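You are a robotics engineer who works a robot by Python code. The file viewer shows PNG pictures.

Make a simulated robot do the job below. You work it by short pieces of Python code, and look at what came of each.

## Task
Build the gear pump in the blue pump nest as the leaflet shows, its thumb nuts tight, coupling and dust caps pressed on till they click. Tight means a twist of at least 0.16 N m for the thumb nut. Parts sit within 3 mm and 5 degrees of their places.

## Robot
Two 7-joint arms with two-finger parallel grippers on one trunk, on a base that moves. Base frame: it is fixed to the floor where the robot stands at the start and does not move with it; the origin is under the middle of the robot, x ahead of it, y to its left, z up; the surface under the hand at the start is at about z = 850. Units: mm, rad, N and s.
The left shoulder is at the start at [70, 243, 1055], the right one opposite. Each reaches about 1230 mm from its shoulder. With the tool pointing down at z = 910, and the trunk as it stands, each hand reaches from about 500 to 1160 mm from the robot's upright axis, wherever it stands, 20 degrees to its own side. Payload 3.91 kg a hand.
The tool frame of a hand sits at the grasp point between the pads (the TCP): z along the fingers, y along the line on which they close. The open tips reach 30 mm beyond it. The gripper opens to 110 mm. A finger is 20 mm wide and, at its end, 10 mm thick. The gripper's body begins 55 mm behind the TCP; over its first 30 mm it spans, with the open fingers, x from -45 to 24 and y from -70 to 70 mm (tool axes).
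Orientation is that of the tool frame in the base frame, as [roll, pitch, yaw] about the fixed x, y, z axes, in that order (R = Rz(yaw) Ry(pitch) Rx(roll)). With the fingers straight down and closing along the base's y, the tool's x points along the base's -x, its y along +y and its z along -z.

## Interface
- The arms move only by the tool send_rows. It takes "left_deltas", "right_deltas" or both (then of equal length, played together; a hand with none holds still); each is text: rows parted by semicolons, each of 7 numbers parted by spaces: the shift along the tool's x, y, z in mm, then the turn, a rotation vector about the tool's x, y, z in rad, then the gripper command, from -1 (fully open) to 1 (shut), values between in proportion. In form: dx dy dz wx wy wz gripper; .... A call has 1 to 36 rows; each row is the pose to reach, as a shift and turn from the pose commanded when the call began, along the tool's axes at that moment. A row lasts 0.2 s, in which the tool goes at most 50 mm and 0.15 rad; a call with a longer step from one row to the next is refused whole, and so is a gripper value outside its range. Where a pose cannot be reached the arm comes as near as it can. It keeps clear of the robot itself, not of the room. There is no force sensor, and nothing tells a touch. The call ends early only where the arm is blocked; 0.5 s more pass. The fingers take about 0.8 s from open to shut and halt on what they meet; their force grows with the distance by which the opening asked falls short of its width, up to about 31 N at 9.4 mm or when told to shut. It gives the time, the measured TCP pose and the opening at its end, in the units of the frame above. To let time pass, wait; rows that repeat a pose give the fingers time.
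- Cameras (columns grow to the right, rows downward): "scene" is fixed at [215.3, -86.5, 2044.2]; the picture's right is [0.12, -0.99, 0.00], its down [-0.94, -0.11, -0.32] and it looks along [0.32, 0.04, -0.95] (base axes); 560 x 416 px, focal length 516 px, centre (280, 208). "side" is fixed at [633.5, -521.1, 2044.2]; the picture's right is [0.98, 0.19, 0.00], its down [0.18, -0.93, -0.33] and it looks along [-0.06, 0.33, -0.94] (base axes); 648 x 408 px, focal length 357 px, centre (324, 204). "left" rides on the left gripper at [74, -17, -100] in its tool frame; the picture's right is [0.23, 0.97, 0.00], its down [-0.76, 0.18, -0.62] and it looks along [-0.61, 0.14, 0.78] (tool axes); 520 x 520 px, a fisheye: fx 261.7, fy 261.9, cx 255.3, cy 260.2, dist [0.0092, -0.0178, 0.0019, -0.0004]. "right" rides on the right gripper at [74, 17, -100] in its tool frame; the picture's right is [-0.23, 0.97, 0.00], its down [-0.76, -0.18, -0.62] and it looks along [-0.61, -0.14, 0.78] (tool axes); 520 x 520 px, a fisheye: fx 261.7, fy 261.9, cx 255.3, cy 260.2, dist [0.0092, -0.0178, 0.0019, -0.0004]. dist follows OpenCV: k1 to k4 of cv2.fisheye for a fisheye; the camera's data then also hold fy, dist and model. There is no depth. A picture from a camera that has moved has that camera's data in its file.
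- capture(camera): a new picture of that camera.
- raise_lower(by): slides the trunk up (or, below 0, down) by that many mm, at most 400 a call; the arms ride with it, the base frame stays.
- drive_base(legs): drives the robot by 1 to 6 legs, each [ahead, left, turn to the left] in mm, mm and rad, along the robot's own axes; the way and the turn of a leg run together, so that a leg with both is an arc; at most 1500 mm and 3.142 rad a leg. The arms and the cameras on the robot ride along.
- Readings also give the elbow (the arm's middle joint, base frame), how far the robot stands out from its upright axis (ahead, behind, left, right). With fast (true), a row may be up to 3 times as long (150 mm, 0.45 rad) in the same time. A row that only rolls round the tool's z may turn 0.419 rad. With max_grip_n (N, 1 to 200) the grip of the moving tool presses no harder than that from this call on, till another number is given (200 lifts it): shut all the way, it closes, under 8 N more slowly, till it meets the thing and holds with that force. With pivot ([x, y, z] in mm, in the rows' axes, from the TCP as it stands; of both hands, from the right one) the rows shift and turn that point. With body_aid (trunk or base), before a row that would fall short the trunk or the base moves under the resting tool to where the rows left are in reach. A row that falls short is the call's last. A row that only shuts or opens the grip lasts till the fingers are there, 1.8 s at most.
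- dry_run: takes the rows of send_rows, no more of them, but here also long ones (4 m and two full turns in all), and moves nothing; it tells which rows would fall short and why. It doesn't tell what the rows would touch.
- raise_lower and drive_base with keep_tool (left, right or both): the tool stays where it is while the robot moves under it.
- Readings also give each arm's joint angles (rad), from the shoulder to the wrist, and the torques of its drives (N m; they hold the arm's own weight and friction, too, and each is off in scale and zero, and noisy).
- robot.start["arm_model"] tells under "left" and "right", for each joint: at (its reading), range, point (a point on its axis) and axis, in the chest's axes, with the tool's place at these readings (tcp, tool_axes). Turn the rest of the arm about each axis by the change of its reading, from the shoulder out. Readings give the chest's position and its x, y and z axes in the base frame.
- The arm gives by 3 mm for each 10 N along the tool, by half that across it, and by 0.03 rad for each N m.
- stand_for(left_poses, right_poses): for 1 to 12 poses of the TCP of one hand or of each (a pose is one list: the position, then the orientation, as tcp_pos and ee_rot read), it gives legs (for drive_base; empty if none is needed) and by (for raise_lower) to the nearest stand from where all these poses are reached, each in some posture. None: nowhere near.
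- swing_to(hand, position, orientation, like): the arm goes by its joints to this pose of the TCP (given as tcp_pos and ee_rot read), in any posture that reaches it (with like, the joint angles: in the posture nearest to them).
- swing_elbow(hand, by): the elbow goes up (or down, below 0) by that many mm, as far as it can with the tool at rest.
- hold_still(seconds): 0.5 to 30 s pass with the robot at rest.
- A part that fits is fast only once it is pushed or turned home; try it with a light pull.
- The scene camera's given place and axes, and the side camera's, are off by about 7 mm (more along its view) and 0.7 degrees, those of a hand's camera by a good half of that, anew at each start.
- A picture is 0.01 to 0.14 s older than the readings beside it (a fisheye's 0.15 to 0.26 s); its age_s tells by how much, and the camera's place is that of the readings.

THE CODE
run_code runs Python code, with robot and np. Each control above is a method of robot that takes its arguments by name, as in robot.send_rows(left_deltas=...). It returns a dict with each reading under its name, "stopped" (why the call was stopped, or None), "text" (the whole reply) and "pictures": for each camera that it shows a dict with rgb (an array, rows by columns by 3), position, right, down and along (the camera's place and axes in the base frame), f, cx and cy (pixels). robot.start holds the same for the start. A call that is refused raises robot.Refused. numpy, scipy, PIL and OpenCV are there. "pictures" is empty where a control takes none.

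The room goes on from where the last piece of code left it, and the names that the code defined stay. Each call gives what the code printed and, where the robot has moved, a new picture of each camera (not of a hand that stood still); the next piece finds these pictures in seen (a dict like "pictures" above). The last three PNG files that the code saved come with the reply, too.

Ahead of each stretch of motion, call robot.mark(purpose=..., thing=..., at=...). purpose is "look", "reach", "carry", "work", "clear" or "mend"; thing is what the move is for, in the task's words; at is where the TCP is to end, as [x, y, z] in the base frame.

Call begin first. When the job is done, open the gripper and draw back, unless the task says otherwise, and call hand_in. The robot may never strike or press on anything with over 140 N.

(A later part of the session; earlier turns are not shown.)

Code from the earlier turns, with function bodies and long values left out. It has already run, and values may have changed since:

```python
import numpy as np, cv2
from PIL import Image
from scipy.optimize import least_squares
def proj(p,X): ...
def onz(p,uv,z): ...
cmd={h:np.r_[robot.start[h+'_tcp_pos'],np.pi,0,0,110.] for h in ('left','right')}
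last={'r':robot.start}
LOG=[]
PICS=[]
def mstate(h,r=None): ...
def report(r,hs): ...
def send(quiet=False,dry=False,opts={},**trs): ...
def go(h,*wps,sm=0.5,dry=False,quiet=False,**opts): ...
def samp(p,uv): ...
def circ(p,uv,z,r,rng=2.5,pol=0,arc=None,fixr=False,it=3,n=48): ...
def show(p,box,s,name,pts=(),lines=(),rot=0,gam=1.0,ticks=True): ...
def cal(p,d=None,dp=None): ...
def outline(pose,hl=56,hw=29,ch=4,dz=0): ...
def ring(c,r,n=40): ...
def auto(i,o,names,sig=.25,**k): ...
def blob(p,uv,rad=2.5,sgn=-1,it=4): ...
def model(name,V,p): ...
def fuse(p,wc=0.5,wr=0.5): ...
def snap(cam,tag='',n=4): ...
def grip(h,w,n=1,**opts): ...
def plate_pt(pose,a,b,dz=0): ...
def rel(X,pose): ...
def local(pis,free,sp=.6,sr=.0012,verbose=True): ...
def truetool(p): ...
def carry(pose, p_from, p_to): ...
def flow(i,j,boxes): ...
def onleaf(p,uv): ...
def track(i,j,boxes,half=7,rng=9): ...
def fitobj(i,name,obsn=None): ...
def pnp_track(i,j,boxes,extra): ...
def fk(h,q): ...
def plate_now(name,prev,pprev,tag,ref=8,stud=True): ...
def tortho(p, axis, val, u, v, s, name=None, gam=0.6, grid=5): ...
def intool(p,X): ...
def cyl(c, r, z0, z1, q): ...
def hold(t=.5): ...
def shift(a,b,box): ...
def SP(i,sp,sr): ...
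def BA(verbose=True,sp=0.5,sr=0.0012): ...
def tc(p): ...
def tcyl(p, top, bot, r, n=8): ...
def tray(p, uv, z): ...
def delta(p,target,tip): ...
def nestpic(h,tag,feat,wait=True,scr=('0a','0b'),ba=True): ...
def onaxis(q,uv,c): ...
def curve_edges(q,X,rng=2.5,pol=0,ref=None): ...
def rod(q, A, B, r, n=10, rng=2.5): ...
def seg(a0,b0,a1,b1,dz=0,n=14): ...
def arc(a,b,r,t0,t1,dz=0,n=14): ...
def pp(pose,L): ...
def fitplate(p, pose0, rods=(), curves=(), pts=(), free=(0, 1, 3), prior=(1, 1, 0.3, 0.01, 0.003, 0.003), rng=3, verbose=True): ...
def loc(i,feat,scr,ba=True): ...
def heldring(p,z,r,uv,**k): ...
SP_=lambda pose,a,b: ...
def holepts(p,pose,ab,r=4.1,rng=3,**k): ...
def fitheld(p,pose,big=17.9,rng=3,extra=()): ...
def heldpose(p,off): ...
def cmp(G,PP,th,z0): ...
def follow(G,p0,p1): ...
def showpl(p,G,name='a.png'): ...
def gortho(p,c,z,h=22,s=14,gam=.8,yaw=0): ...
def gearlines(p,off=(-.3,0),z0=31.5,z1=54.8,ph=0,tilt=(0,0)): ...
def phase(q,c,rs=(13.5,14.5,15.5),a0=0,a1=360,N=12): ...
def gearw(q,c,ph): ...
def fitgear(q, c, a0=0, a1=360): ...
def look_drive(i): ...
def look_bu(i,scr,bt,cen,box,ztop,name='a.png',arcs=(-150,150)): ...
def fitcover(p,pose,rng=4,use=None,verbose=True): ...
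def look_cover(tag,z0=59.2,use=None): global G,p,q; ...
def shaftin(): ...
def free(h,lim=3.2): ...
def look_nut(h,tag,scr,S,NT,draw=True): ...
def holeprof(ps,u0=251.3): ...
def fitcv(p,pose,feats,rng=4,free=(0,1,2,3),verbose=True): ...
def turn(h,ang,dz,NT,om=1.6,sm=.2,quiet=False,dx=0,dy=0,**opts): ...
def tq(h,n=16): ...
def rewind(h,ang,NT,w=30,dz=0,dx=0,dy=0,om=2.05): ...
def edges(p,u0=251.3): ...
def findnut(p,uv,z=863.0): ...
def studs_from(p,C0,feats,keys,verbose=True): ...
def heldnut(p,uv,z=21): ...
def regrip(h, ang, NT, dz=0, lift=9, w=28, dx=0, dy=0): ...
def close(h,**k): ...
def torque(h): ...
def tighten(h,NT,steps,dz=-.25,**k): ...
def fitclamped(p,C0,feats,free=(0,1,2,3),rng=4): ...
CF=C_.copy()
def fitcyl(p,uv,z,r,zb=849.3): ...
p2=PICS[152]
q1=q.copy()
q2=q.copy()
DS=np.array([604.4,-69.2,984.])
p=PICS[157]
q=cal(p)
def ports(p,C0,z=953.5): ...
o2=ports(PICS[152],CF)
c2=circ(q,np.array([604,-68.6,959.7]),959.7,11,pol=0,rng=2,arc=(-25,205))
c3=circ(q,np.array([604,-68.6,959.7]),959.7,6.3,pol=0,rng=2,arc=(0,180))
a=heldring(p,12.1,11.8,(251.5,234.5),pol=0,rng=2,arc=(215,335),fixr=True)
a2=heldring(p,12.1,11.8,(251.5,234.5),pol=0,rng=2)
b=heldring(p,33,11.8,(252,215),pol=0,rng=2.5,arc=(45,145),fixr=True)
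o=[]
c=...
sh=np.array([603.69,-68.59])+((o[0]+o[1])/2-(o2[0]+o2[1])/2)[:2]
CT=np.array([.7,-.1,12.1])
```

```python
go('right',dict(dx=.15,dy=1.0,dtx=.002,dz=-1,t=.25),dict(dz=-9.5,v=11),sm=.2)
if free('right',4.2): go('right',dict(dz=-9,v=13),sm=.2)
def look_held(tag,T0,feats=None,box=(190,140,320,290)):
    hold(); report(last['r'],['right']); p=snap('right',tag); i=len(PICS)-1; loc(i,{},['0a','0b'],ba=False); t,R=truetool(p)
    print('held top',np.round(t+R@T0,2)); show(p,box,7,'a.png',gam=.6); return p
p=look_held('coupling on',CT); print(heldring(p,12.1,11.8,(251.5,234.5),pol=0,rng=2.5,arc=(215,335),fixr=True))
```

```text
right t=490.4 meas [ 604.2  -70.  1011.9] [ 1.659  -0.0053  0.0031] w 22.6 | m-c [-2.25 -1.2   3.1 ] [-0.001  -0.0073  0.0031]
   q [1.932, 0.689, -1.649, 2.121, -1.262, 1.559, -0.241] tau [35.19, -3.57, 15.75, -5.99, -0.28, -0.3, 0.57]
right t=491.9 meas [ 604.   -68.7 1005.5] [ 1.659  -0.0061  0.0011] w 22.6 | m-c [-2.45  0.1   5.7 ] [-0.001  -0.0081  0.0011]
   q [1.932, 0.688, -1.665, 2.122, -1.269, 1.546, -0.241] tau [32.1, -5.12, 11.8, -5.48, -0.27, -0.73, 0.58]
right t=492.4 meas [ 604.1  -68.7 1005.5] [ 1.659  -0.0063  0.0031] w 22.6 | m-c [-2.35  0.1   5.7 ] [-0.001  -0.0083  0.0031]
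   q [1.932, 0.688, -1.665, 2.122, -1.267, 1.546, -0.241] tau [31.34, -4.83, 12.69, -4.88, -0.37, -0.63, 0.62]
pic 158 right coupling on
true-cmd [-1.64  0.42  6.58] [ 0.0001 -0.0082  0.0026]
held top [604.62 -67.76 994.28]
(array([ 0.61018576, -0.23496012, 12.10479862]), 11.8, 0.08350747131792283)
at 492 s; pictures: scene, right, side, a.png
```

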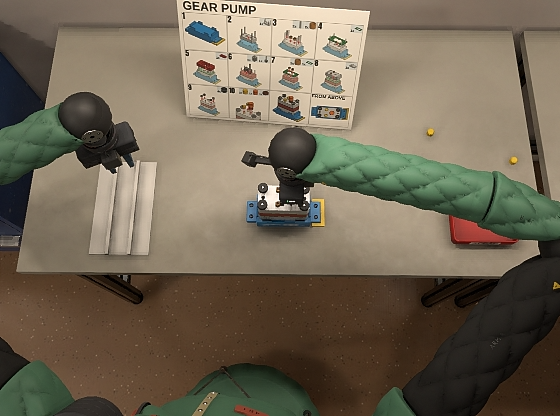

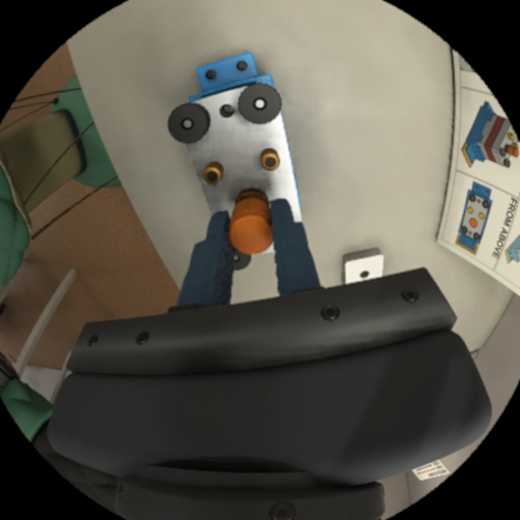

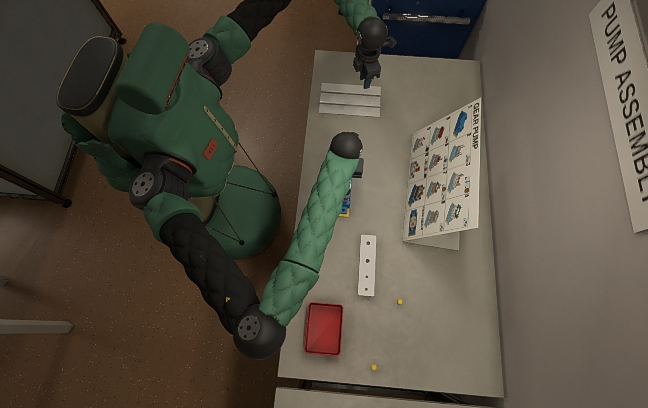

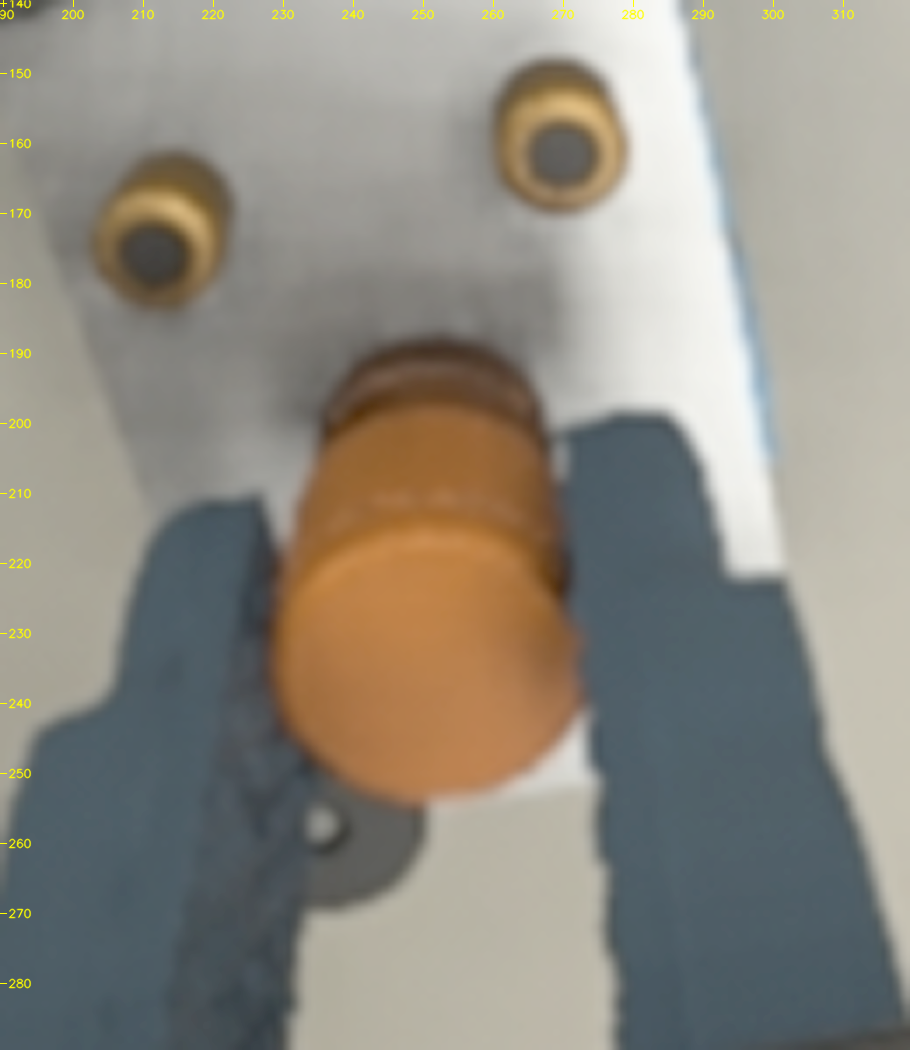

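```python
robot.mark(purpose='work',thing='coupling',at=[604,-68.5,1000])
go('right',dict(dz=-7,dy=-.3,v=12),sm=.2)
p=look_held('coupling pressed',CT); print(heldring(p,12.1,11.8,(251.5,234.5),pol=0,rng=3.5,arc=(215,335),fixr=True))
```

```text
right t=493.3 meas [605.3 -69.8 999.4] [ 1.659  -0.0031  0.0013] w 22.6 | m-c [-1.15 -0.7   6.6 ] [-0.001  -0.0051  0.0013]
   q [1.925, 0.689, -1.667, 2.126, -1.276, 1.539, -0.243] tau [30.27, -3.93, 11.14, -4.99, -0.76, -0.51, 0.55]
right t=493.8 meas [605.3 -69.9 999.4] [ 1.659  -0.0033  0.0033] w 22.6 | m-c [-1.15 -0.8   6.6 ] [-0.001  -0.0053  0.0033]
   q [1.925, 0.689, -1.667, 2.126, -1.276, 1.541, -0.243] tau [30.68, -4.78, 11.57, -4.87, -0.72, -0.48, 0.55]
pic 159 right coupling pressed
true-cmd [-1.58 -0.    7.29] [-0.0002 -0.0048  0.0033]
held top [604.67 -68.45 987.99]
(array([ 0.58384388, -0.2289987 , 12.10294394]), 11.8, 0.06264091021747775)
at 494 s; pictures: scene, right, side, a.png
```

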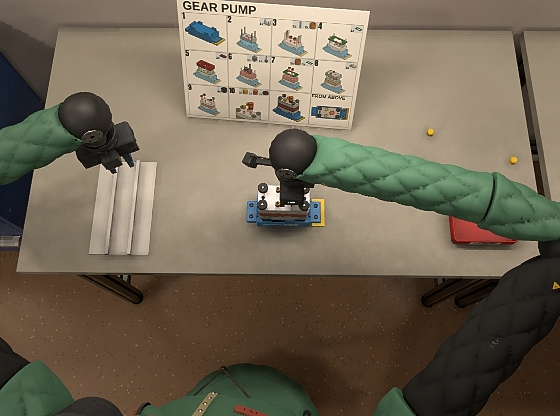

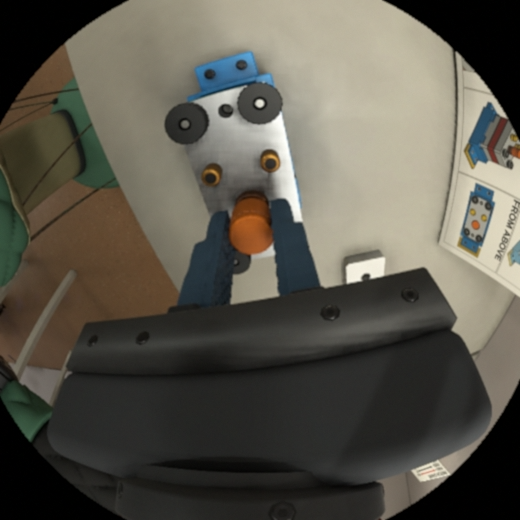

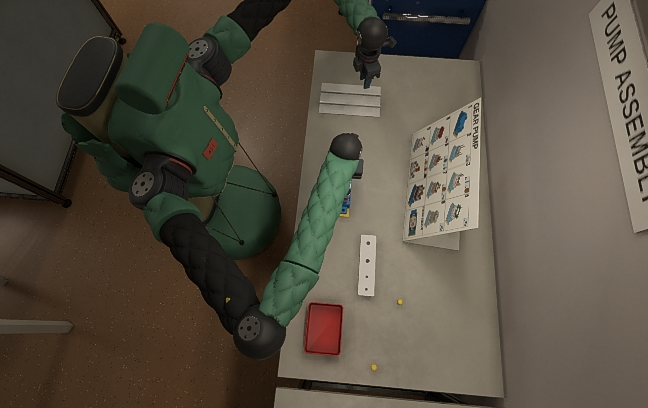

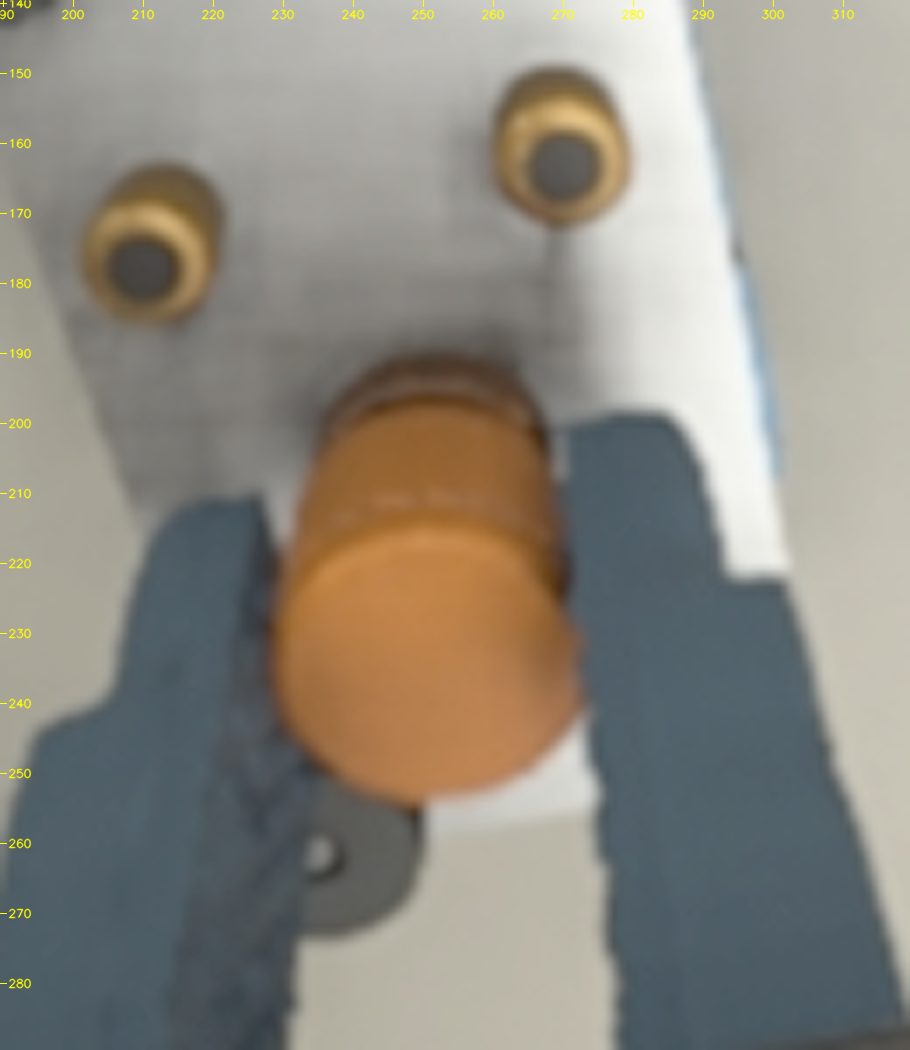

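```python
go('right',dict(dz=-5.5,v=12),sm=.2)
p=look_held('coupling pressed 2',CT); print(heldring(p,12.1,11.8,(251.5,234.5),pol=0,rng=3.5,arc=(215,335),fixr=True))
```

```text
right t=494.7 meas [605.2 -69.9 999.1] [ 1.66   -0.003   0.0003] w 22.6 | m-c [-1.25 -0.8  11.8 ] [-0.     -0.005   0.0003]
   q [1.923, 0.691, -1.667, 2.126, -1.279, 1.539, -0.241] tau [23.79, -5.12, 5.65, -4.11, -0.6, -0.6, 0.59]
right t=495.2 meas [605.2 -69.9 999.1] [ 1.66   -0.003   0.0003] w 22.6 | m-c [-1.25 -0.8  11.8 ] [-0.     -0.005   0.0003]
   q [1.923, 0.691, -1.667, 2.126, -1.279, 1.539, -0.243] tau [24.77, -5.44, 5.3, -3.53, -0.46, -0.49, 0.52]
pic 160 right coupling pressed 2
true-cmd [-1.79  0.03 12.42] [ 0.0003 -0.0039 -0.0004]
held top [604.5  -68.41 987.62]
(array([ 0.60078864, -0.19359524, 12.10106234]), 11.8, 0.06286729652347214)
at 495 s; pictures: scene, side, a.png
```

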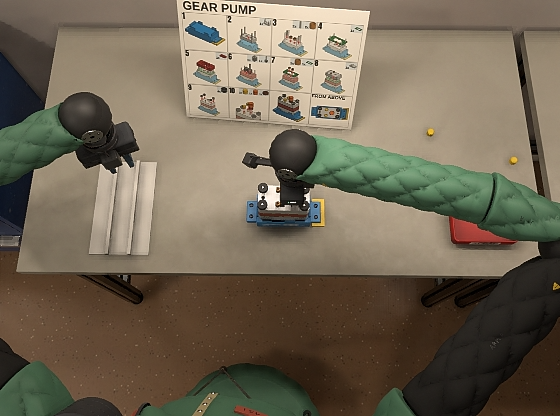

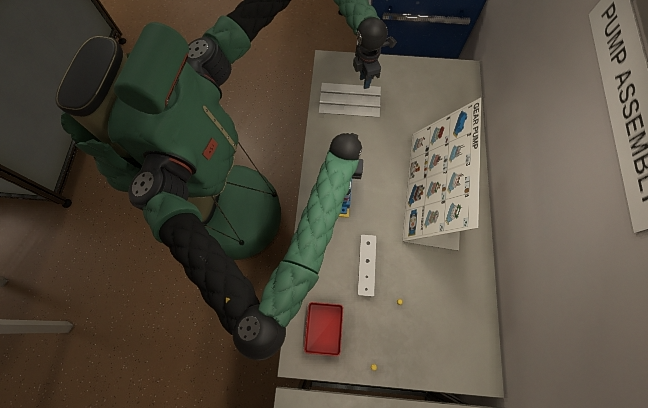

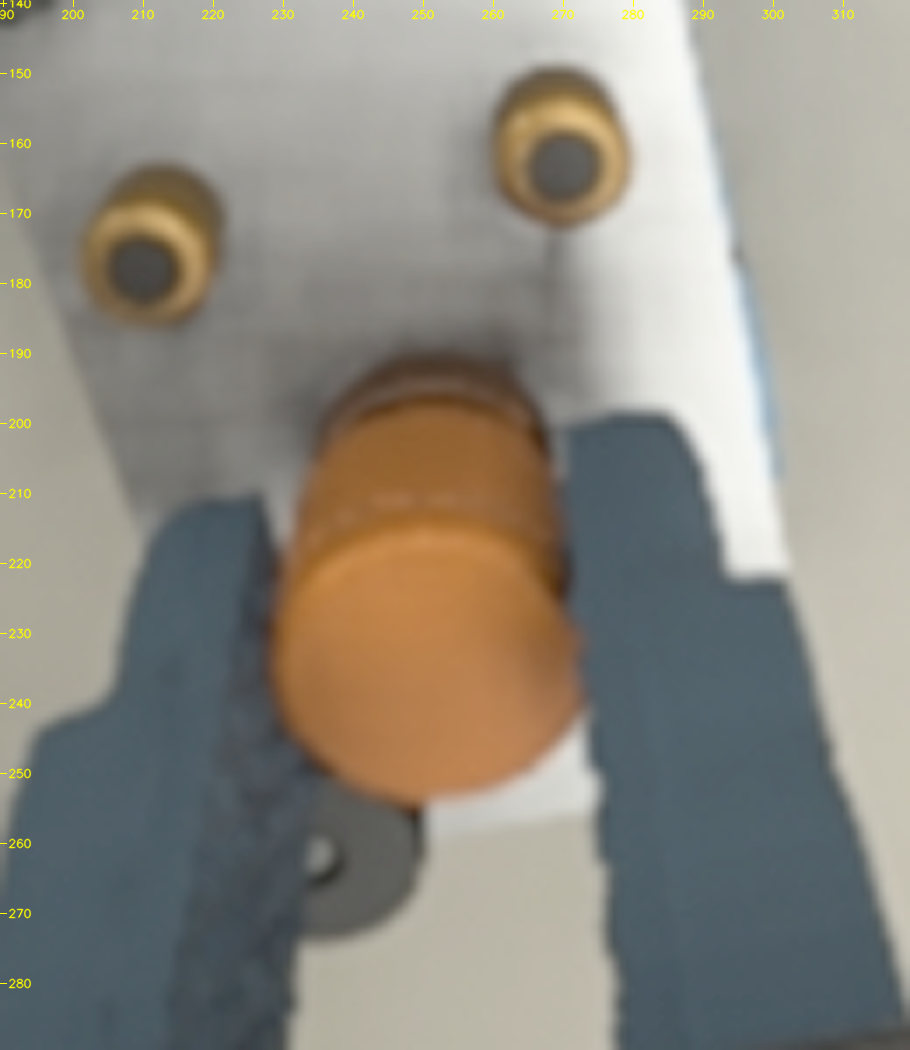

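```python
print(cmd)
report(last['r'],['right'])
```

```text
{'left': array([ 620. ,  300. , 1030. ,    0.5,    0. ,    0. ,   28. ]), 'right': array([606.45 , -69.1  , 987.3  ,   1.66 ,   0.002,   0.   ,   0.   ])}
right t=495.2 meas [605.2 -69.9 999.1] [ 1.66   -0.003   0.0003] w 22.6 | m-c [-1.25 -0.8  11.8 ] [-0.     -0.005   0.0003]
   q [1.923, 0.691, -1.667, 2.126, -1.279, 1.539, -0.243] tau [24.77, -5.44, 5.3, -3.53, -0.46, -0.49, 0.52]
at 495 s; pictures: none, as the robot has not moved
```

```python
for c,r in LOG[-16:]:
    m=mstate('right',r); print('%.1f'%r['time'],np.round(c['right'][:3],2),c['right'][6],'m-c',np.round(m[:3]-c['right'][:3],2),'w',m[6],r['right_joint torques'])
print(CT, CF)
```

```text
473.1 [606.44 -69.12 983.  ] 0.0 m-c [-1.94  0.52  2.2 ] w 19.9 [37.15, -3.41, 15.96, -5.97, -0.51, 0.07, 0.48]
473.9 [606.44 -69.12 983.  ] 29.0 m-c [-1.74  0.32  1.9 ] w 29.0 [36.09, -3.83, 15.06, -5.5, -0.4, -0.08, 0.49]
479.3 [ 908. -560.  922.] 40.0 m-c [-3.7  0.1  3.1] w 39.8 [40.5, -6.46, 16.29, -2.96, -0.45, -0.05, 0.63]
479.8 [ 908. -560.  922.] 40.0 m-c [-3.7  0.1  3.1] w 39.8 [40.97, -6.17, 15.82, -3.86, -0.38, -0.03, 0.58]
481.3 [ 907.61 -560.21  879.35] 34.0 m-c [-1.61  0.71  1.65] w 34.8 [42.43, -5.24, 16.83, -4.22, -0.34, -0.18, 0.5]
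481.8 [ 907.61 -560.21  879.35] 34.0 m-c [-1.71  0.81  2.15] w 34.8 [41.02, -5.01, 16.59, -4.16, -0.43, 0.01, 0.45]
482.7 [ 906.76 -560.96  879.35] 0.0 m-c [-0.96  0.36  2.65] w 22.6 [41.3, -3.81, 16.27, -3.02, -0.4, -0.05, 0.59]
488.3 [ 606.3  -69.8 1019.3] 0.0 m-c [-2.6 -0.7  2. ] w 22.6 [36.27, -3.87, 14.82, -7.36, -0.48, -0.01, 0.48]
488.8 [ 606.3  -69.8 1019.3] 0.0 m-c [-2.5 -0.7  2. ] w 22.6 [35.14, -4.01, 15.49, -6.35, -0.38, -0.19, 0.48]
490.4 [ 606.45  -68.8  1008.8 ] 0.0 m-c [-2.25 -1.2   3.1 ] w 22.6 [35.19, -3.57, 15.75, -5.99, -0.28, -0.3, 0.57]
491.9 [606.45 -68.8  999.8 ] 0.0 m-c [-2.45  0.1   5.7 ] w 22.6 [32.1, -5.12, 11.8, -5.48, -0.27, -0.73, 0.58]
492.4 [606.45 -68.8  999.8 ] 0.0 m-c [-2.35  0.1   5.7 ] w 22.6 [31.34, -4.83, 12.69, -4.88, -0.37, -0.63, 0.62]
493.3 [606.45 -69.1  992.8 ] 0.0 m-c [-1.15 -0.7   6.6 ] w 22.6 [30.27, -3.93, 11.14, -4.99, -0.76, -0.51, 0.55]
493.8 [606.45 -69.1  992.8 ] 0.0 m-c [-1.15 -0.8   6.6 ] w 22.6 [30.68, -4.78, 11.57, -4.87, -0.72, -0.48, 0.55]
494.7 [606.45 -69.1  987.3 ] 0.0 m-c [-1.25 -0.8  11.8 ] w 22.6 [23.79, -5.12, 5.65, -4.11, -0.6, -0.6, 0.59]
495.2 [606.45 -69.1  987.3 ] 0.0 m-c [-1.25 -0.8  11.8 ] w 22.6 [24.77, -5.44, 5.3, -3.53, -0.46, -0.49, 0.52]
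[ 0.7 -0.1 12.1] [603.40851587 -53.41687421 953.44803407   0.09203657   0.           0.        ]
at 495 s; pictures: none, as the robot has not moved
```

```python
robot.mark(purpose='work',thing='coupling: light pull to check it holds',at=[605,-69.5,1000])
go('right',dict(z=999.9,v=20),sm=.3)
p=look_held('cpull',CT)
```

```text
right t=496.5 meas [605.1 -69.7 999.9] [ 1.659  -0.0031  0.0013] w 22.6 | m-c [-1.35 -0.6   0.  ] [-0.001  -0.0051  0.0013]
   q [1.925, 0.691, -1.662, 2.128, -1.274, 1.545, -0.239] tau [37.63, -4.68, 18.19, -6.96, -0.4, 0.09, 0.48]
right t=497.0 meas [605.1 -69.7 999.9] [ 1.659  -0.0031  0.0013] w 22.6 | m-c [-1.35 -0.6   0.  ] [-0.001  -0.0051  0.0013]
   q [1.925, 0.691, -1.663, 2.128, -1.274, 1.545, -0.239] tau [39.12, -4.59, 17.71, -7.08, -0.42, -0.05, 0.53]
pic 161 right cpull
true-cmd [-1.85  0.24  0.96] [-0.0001 -0.006   0.0027]
held top [604.4  -68.22 988.76]
at 497 s; pictures: scene, side, a.png
```

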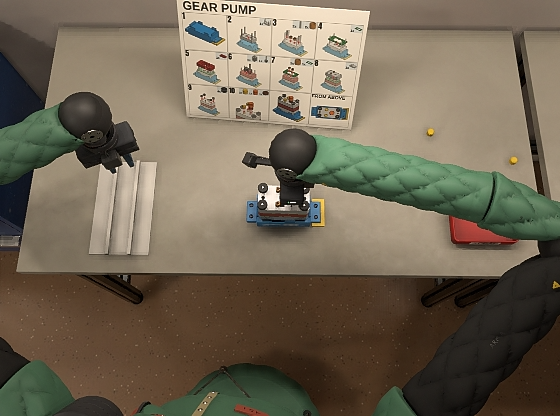

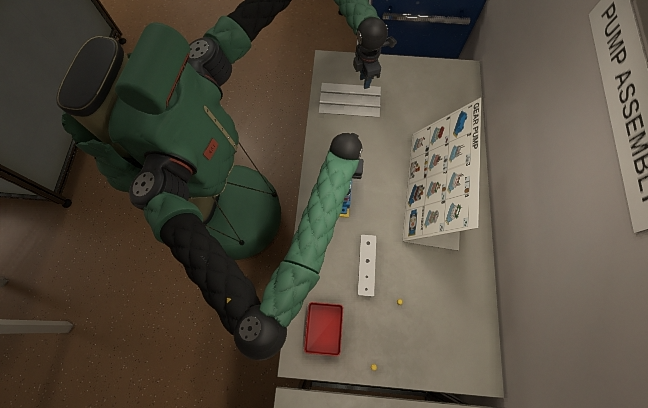

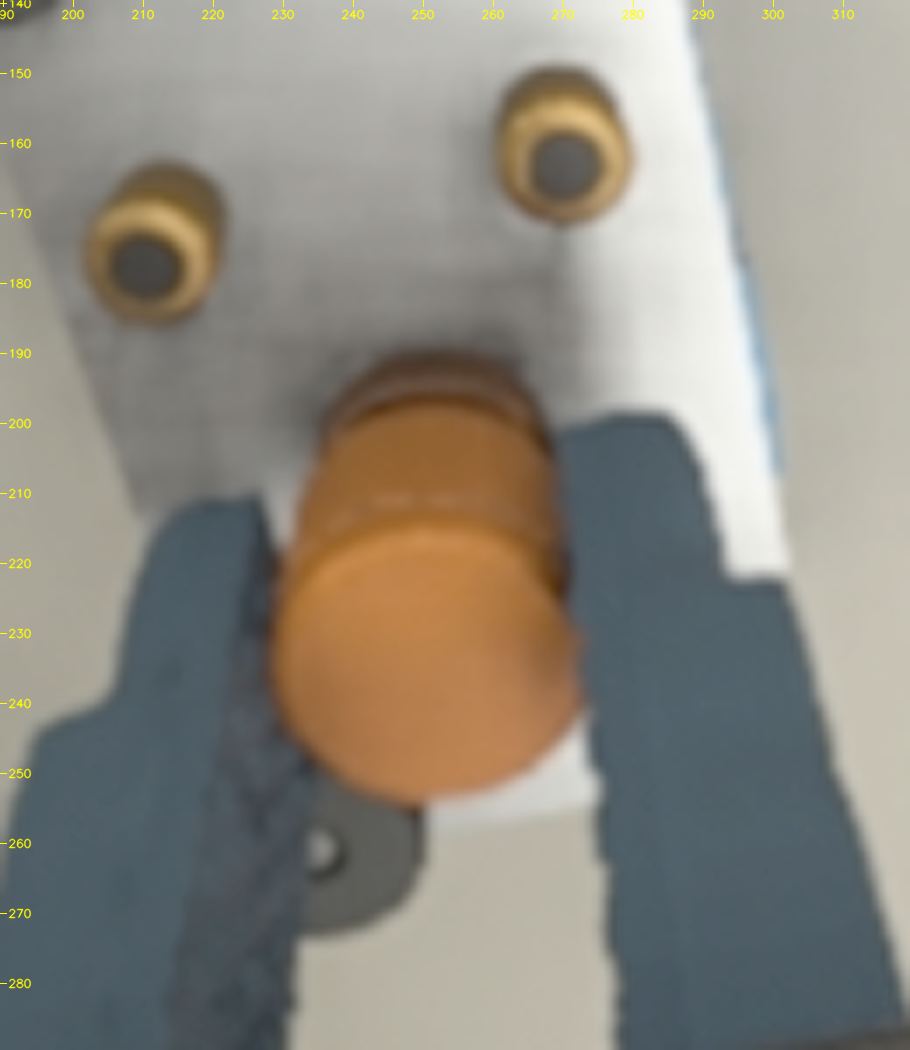

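```python
ps=snap('scene','caps'); pd_=snap('side','caps')
def yblob(p,uv,R=9):
    x,y=map(int,map(round,uv)); im=p['rgb'][y-R:y+R+1,x-R:x+R+1].astype(float)
    s=np.clip((im[...,0]+im[...,1])/2-im[...,2]-45,0,None); Y,X=np.mgrid[-R:R+1,-R:R+1]
    return np.array([x+(s*X).sum()/s.sum(),y+(s*Y).sum()/s.sum()])
for nm,a,b in (('cap1',(431,132),(400,302)),('cap2',(514,160),(374,367))):
    u=yblob(ps,a); v=yblob(pd_,b); print(nm,np.round(onz(cal(ps),u,858),1),np.round(onz(cal(pd_),v,858),1))
wps=[dict(w=31,t=.5),dict(z=1032,v=120),dict(x=715,y=-250,z=1020),dict(x=858,y=-398,z=935),dict(z=903,v=120)]
go('right',*wps,dry=True)
```

```text
pic 162 scene caps
pic 163 side caps
cap1 [ 857.6 -398.1  858. ] [ 856.2 -397.   858. ]
cap2 [ 803.1 -604.4  858. ] [ 801.8 -602.6  858. ]
19 rows; every row is in reach
at 497 s; pictures: scene, side
```

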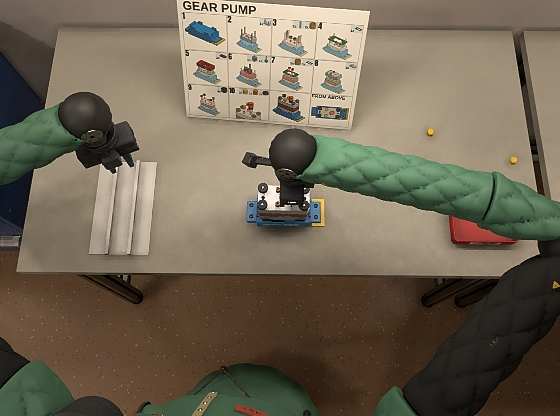

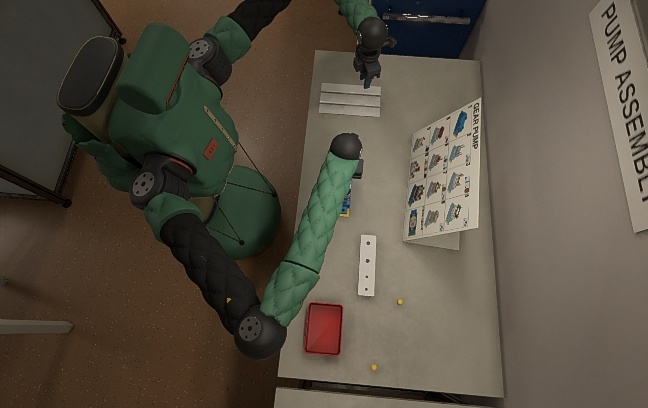

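```python
robot.mark(purpose='clear',thing='coupling',at=[606,-69,1000])
r=cmd['right'].copy(); r[6]=31; send(right=np.array([r]),quiet=True)
robot.mark(purpose='reach',thing='dust cap',at=[857,-398,881])
go('right',dict(z=1034,v=110),dict(x=715,y=-250,z=1020),dict(x=859,y=-398,z=935),dict(z=901,v=120))
hold(); p=snap('right','cap1 hover'); show(p,(190,140,320,290),7,'a.png',gam=.8)
print(proj(cal(p),[857,-398,862]))
```

```text
right t=501.9 meas [ 857.2 -398.   903.7] [ 1.66    0.0012 -0.0025] w 31.1 | m-c [-1.8  0.   2.7] [-0.     -0.0008 -0.0025]
   q [1.77, 0.93, -1.763, 1.553, -1.457, 1.532, -1.047] tau [40.29, -5.53, 17.91, -3.18, -0.48, -0.01, 0.52]
pic 164 right cap1 hover
[250.46165221 210.2125215 ]
at 502 s; pictures: scene, right, side, a.png
```

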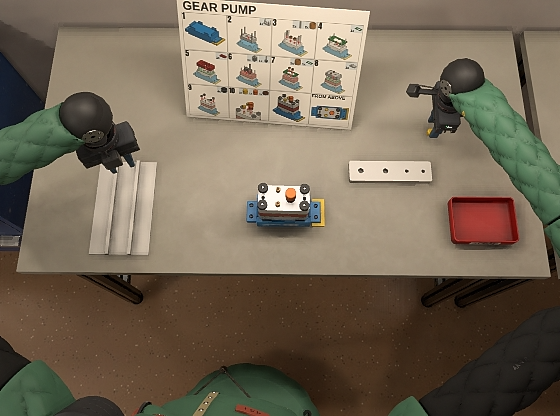

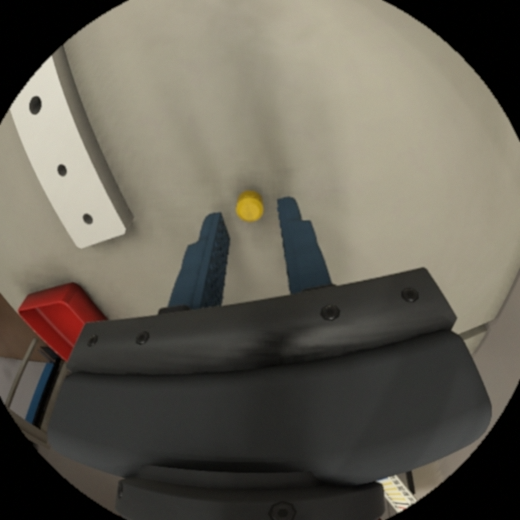

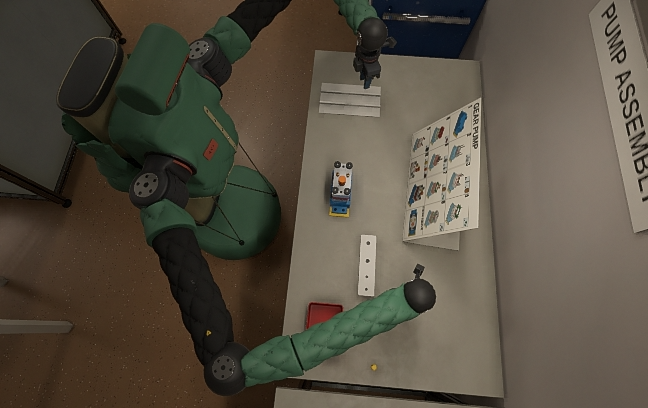

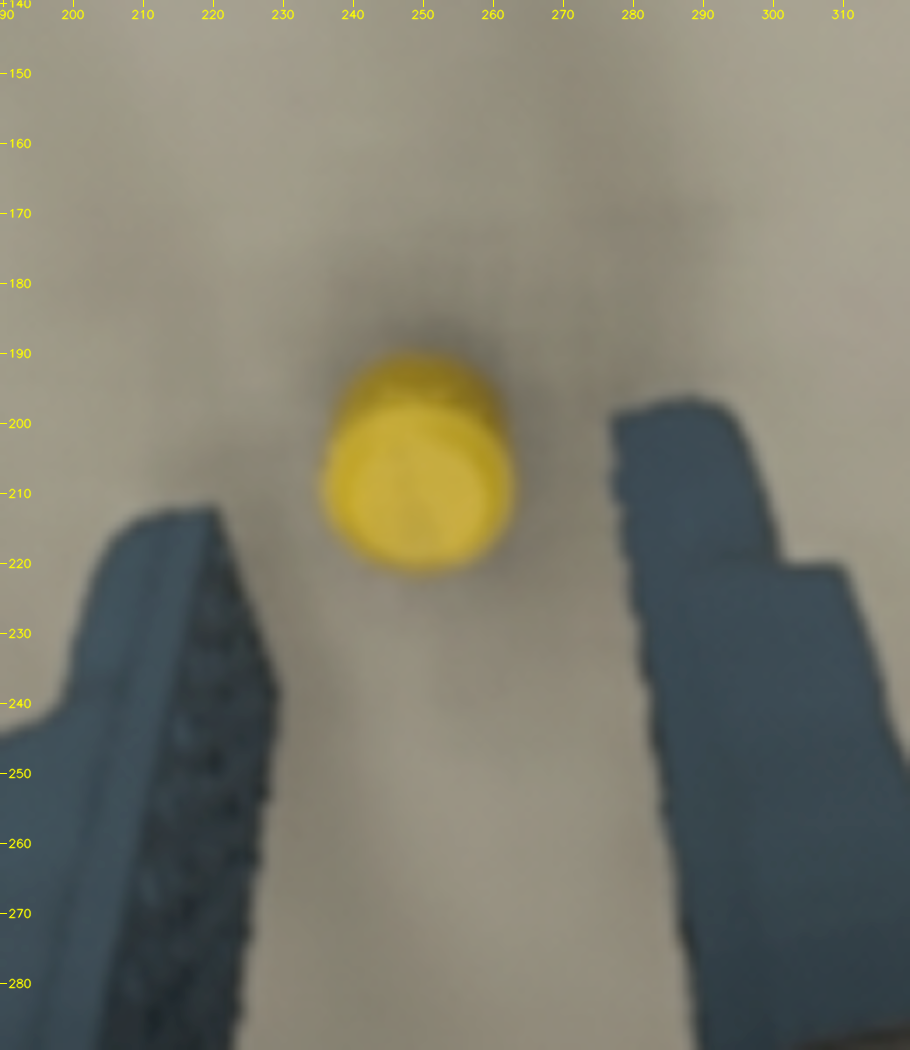

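```python
q=cal(p)
im=p['rgb'][180:230,225:275].astype(float)
g=im[...,:2].mean(2); g=np.clip((g-120)/(190-120),0,1)*255
ch=np.clip(((im[...,0]+im[...,1])/2-im[...,2])/130,0,1)*255
Image.fromarray(np.hstack([cv2.resize(a.astype(np.uint8),None,fx=12,fy=12,interpolation=cv2.INTER_CUBIC) for a in (g,ch)])).save('a.png')
```

```text
at 502 s; pictures: a.png
```

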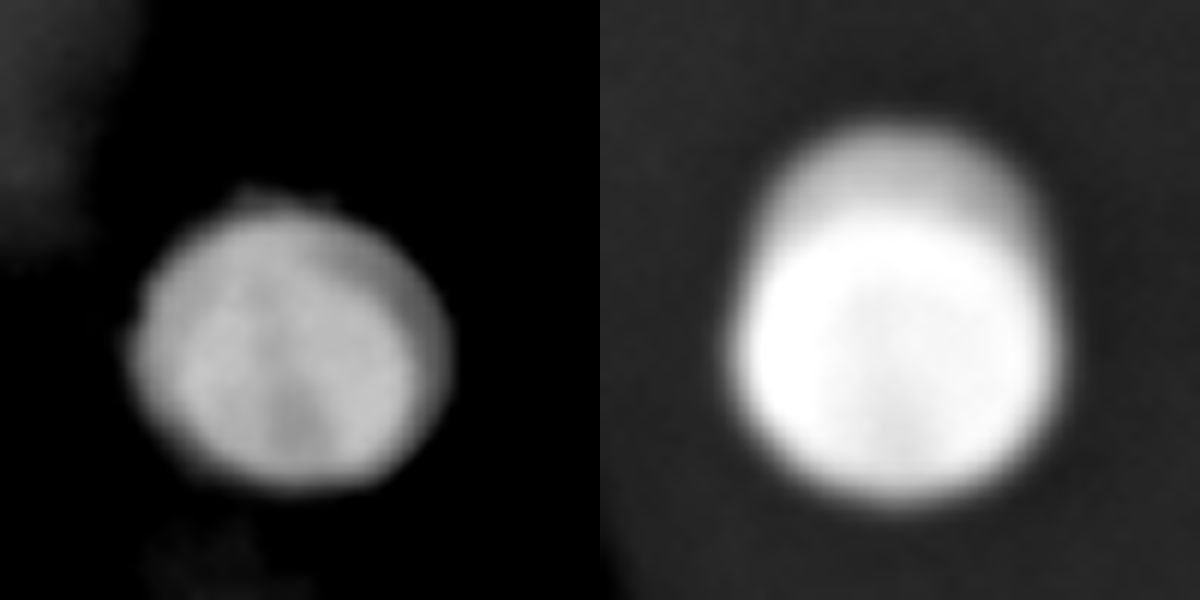

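```python
from scipy.spatial import ConvexHull
def capsil(q,c,r,hs,ht,rt,R=np.eye(3)):
    a=np.linspace(0,2*np.pi,72,endpoint=False); u=np.stack([np.cos(a),np.sin(a),0*a],1)
    P=np.vstack([r*u,r*u+[0,0,hs],rt*u+[0,0,ht]])@R.T+c; uv=proj(q,P); return uv[ConvexHull(uv).vertices]
def polyd(poly,E):
    a=poly; b=np.roll(poly,-1,0); t=b-a; n=np.stack([t[:,1],-t[:,0]],1); n/=np.linalg.norm(n,axis=1)[:,None]
    return ((E[:,None]-a[None])*n[None]).sum(2).max(1)
def yedge(p,uv,angs,rmax=24):
    # edge of the yellow blob, as half way of the blue/red ratio
    s=np.arange(4,rmax,.125); n=np.stack([np.cos(angs),np.sin(angs)],1)
    I=samp(p,np.array(uv)[None,None]+s[None,:,None]*n[:,None]); f=I[...,2]
    G=f[:,8:]-f[:,:-8]; sm=s[4:-4]; o=[]
    for g in G:
        k=g.argmax(); a=b=k
        while a>0 and g[a-1]>.5*g[k]: a-=1
        while b<len(g)-1 and g[b+1]>.5*g[k]: b+=1
        w=g[a:b+1]-.5*g[k]+1e-6; o.append((sm[a:b+1]*w).sum()/w.sum())
    return np.array(uv)+np.array(o)[:,None]*n
def fitcap(p,uv,zb=849.3,geo=None,rmax=20):
    q=cal(p); E=yedge(p,uv,np.linspace(0,2*np.pi,72,endpoint=False),rmax); c0=onz(q,np.array(uv,float),zb+7)
    if geo is None:
        f=lambda x:np.r_[polyd(capsil(q,np.r_[x[:2],zb],x[2],x[3],x[3]+x[4],x[2]-x[4]),E),(x[4]-2)*.3]
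        s=least_squares(f,[c0[0],c0[1],8,11,2],loss='cauchy',f_scale=.2,diff_step=None,x_scale=1); x=s.x; geo=(x[2],x[3],x[3]+x[4],x[2]-x[4])
    else:
        f=lambda x:polyd(capsil(q,np.r_[x[:2],zb],*geo),E); s=least_squares(f,c0[:2],loss='cauchy',f_scale=.2); x=s.x
    c=np.r_[x[:2],zb]; print('cap',np.round(c,2),'geo',np.round(geo,2),'rms',round(np.median(abs(s.fun)),3),'bottom in tool',np.round(intool(p,c),2))
    S=capsil(q,c,*geo); show(p,(215,165,295,255),10,'a.png',pts=E,lines=[np.vstack([S,S[:1]])],gam=.8); return c,geo
c1,GEO=fitcap(p,(249.5,206)); tc(p)
```

```text
cap [ 856.21 -397.87  849.3 ] geo [ 8.22 12.41 14.41  6.22] rms 0.161 bottom in tool [ 0.21 -1.91 55.11]
true-cmd [-0.97  0.06  3.42] [ 0.0001 -0.0014 -0.002 ]
at 502 s; pictures: a.png
```

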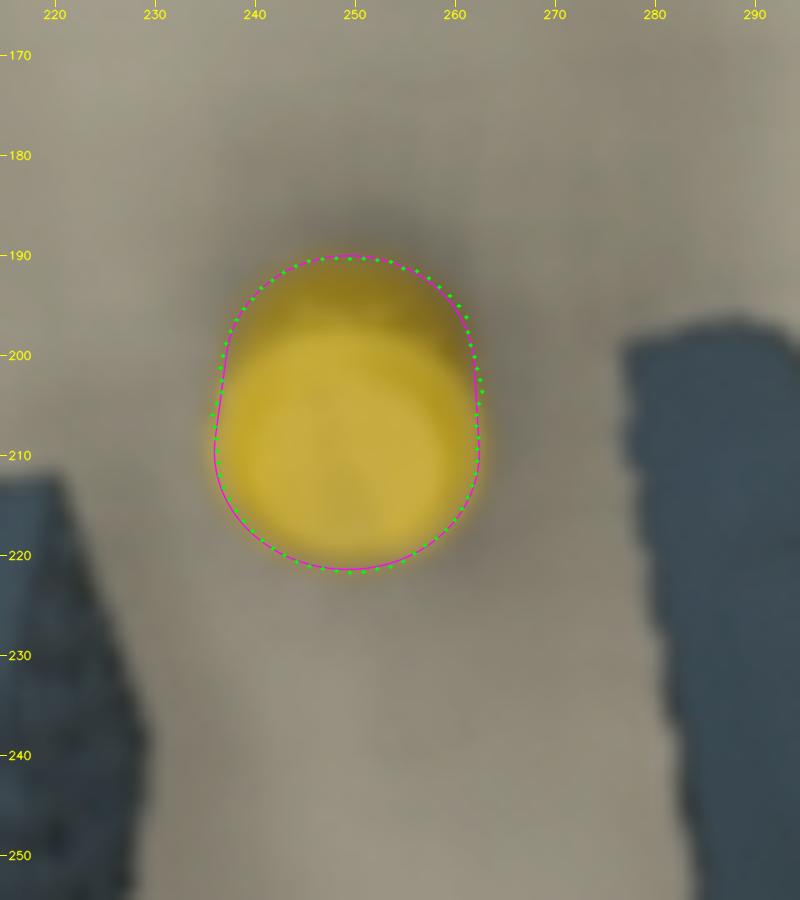

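```python
go('right',dict(x=857.1,y=-398.0,z=878.3,w=26,v=45))
hold(); p=snap('right','cap1 around'); c1b,G2=fitcap(p,proj(cal(p),c1+[0,0,7]),rmax=21); tc(p)
```

```text
right t=503.9 meas [ 855.4 -398.   881.5] [ 1.66    0.0011 -0.0015] w 27.0 | m-c [-1.7  0.   3.2] [-0.     -0.0009 -0.0015]
   q [1.744, 0.934, -1.766, 1.562, -1.471, 1.51, -1.044] tau [40.1, -4.77, 17.46, -3.95, -0.43, -0.14, 0.48]
pic 165 right cap1 around
cap [ 856.26 -397.59  849.3 ] geo [ 7.76 13.97 15.97  5.76] rms 0.271 bottom in tool [-0.04  0.48 32.61]
true-cmd [-1.36  0.37  3.61] [-0.0007 -0.0012 -0.0009]
at 504 s; pictures: scene, right, side, a.png
```

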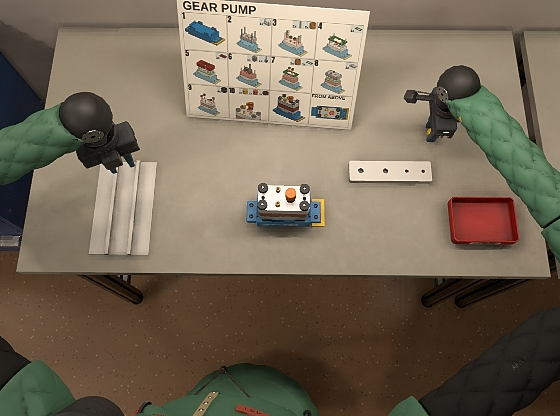

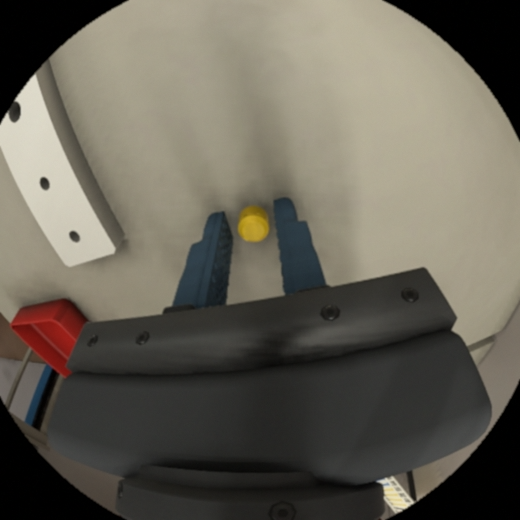

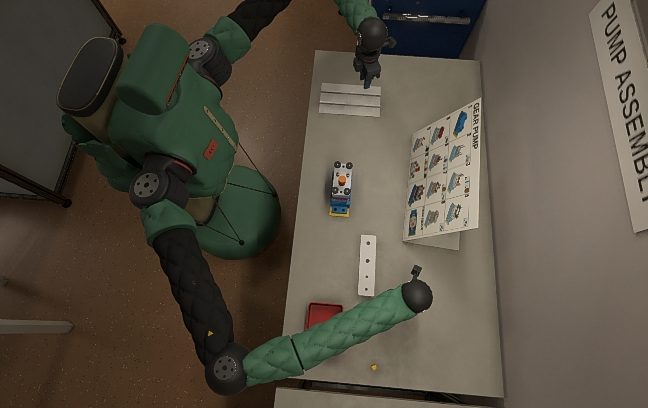

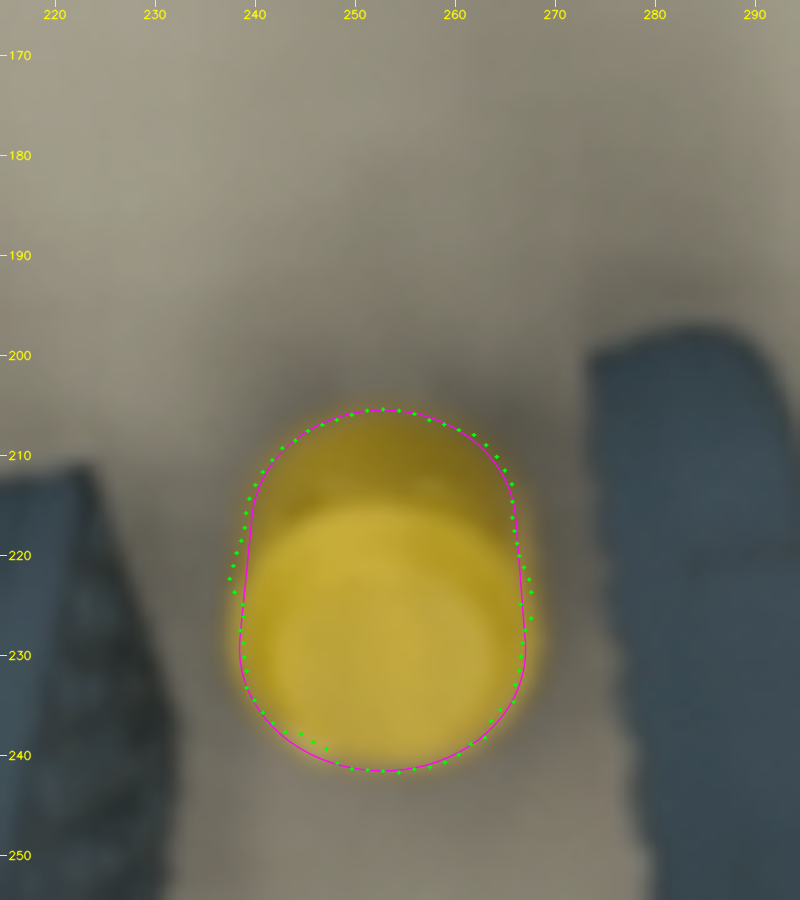

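```python
r=close('right')
w=mstate('right')[6]
assert 12<w<17.5
robot.mark(purpose='carry',thing='dust cap',at=[619,-39,986])
go('right',dict(z=915,v=110),dict(x=730,y=-240,z=1015),dict(x=640,y=-75,z=1034),dict(x=621.2,y=-38.9,z=1028,v=130),dict(z=1002.5,v=70))
hold(); p=snap('right','cap1 over port'); loc(len(PICS)-1,{},['0a','0b'],ba=False); show(p,(180,140,320,290),7,'a.png',gam=.8)
```

```text
right t=505.2 meas [ 855.4 -398.1  882. ] [ 1.66   -0.0002  0.0026] w 15.8 | m-c [-1.7 -0.1  3.7] [-0.     -0.0022  0.0026]
   q [1.744, 0.934, -1.766, 1.562, -1.471, 1.511, -1.044] tau [41.11, -4.88, 17.53, -3.12, -0.36, -0.11, 0.46]
right t=509.9 meas [ 618.9  -39.9 1005.5] [ 1.66   -0.0002  0.0026] w 15.8 | m-c [-2.3 -1.   3. ] [-0.     -0.0022  0.0026]
   q [1.925, 0.628, -1.662, 2.073, -1.271, 1.536, -0.232] tau [36.18, -3.51, 15.69, -4.86, -0.37, -0.17, 0.51]
pic 166 right cap1 over port
true-cmd [-2.25 -0.68  3.14] [ 0.0001 -0.0022  0.0022]
at 510 s; pictures: scene, right, side, a.png
```

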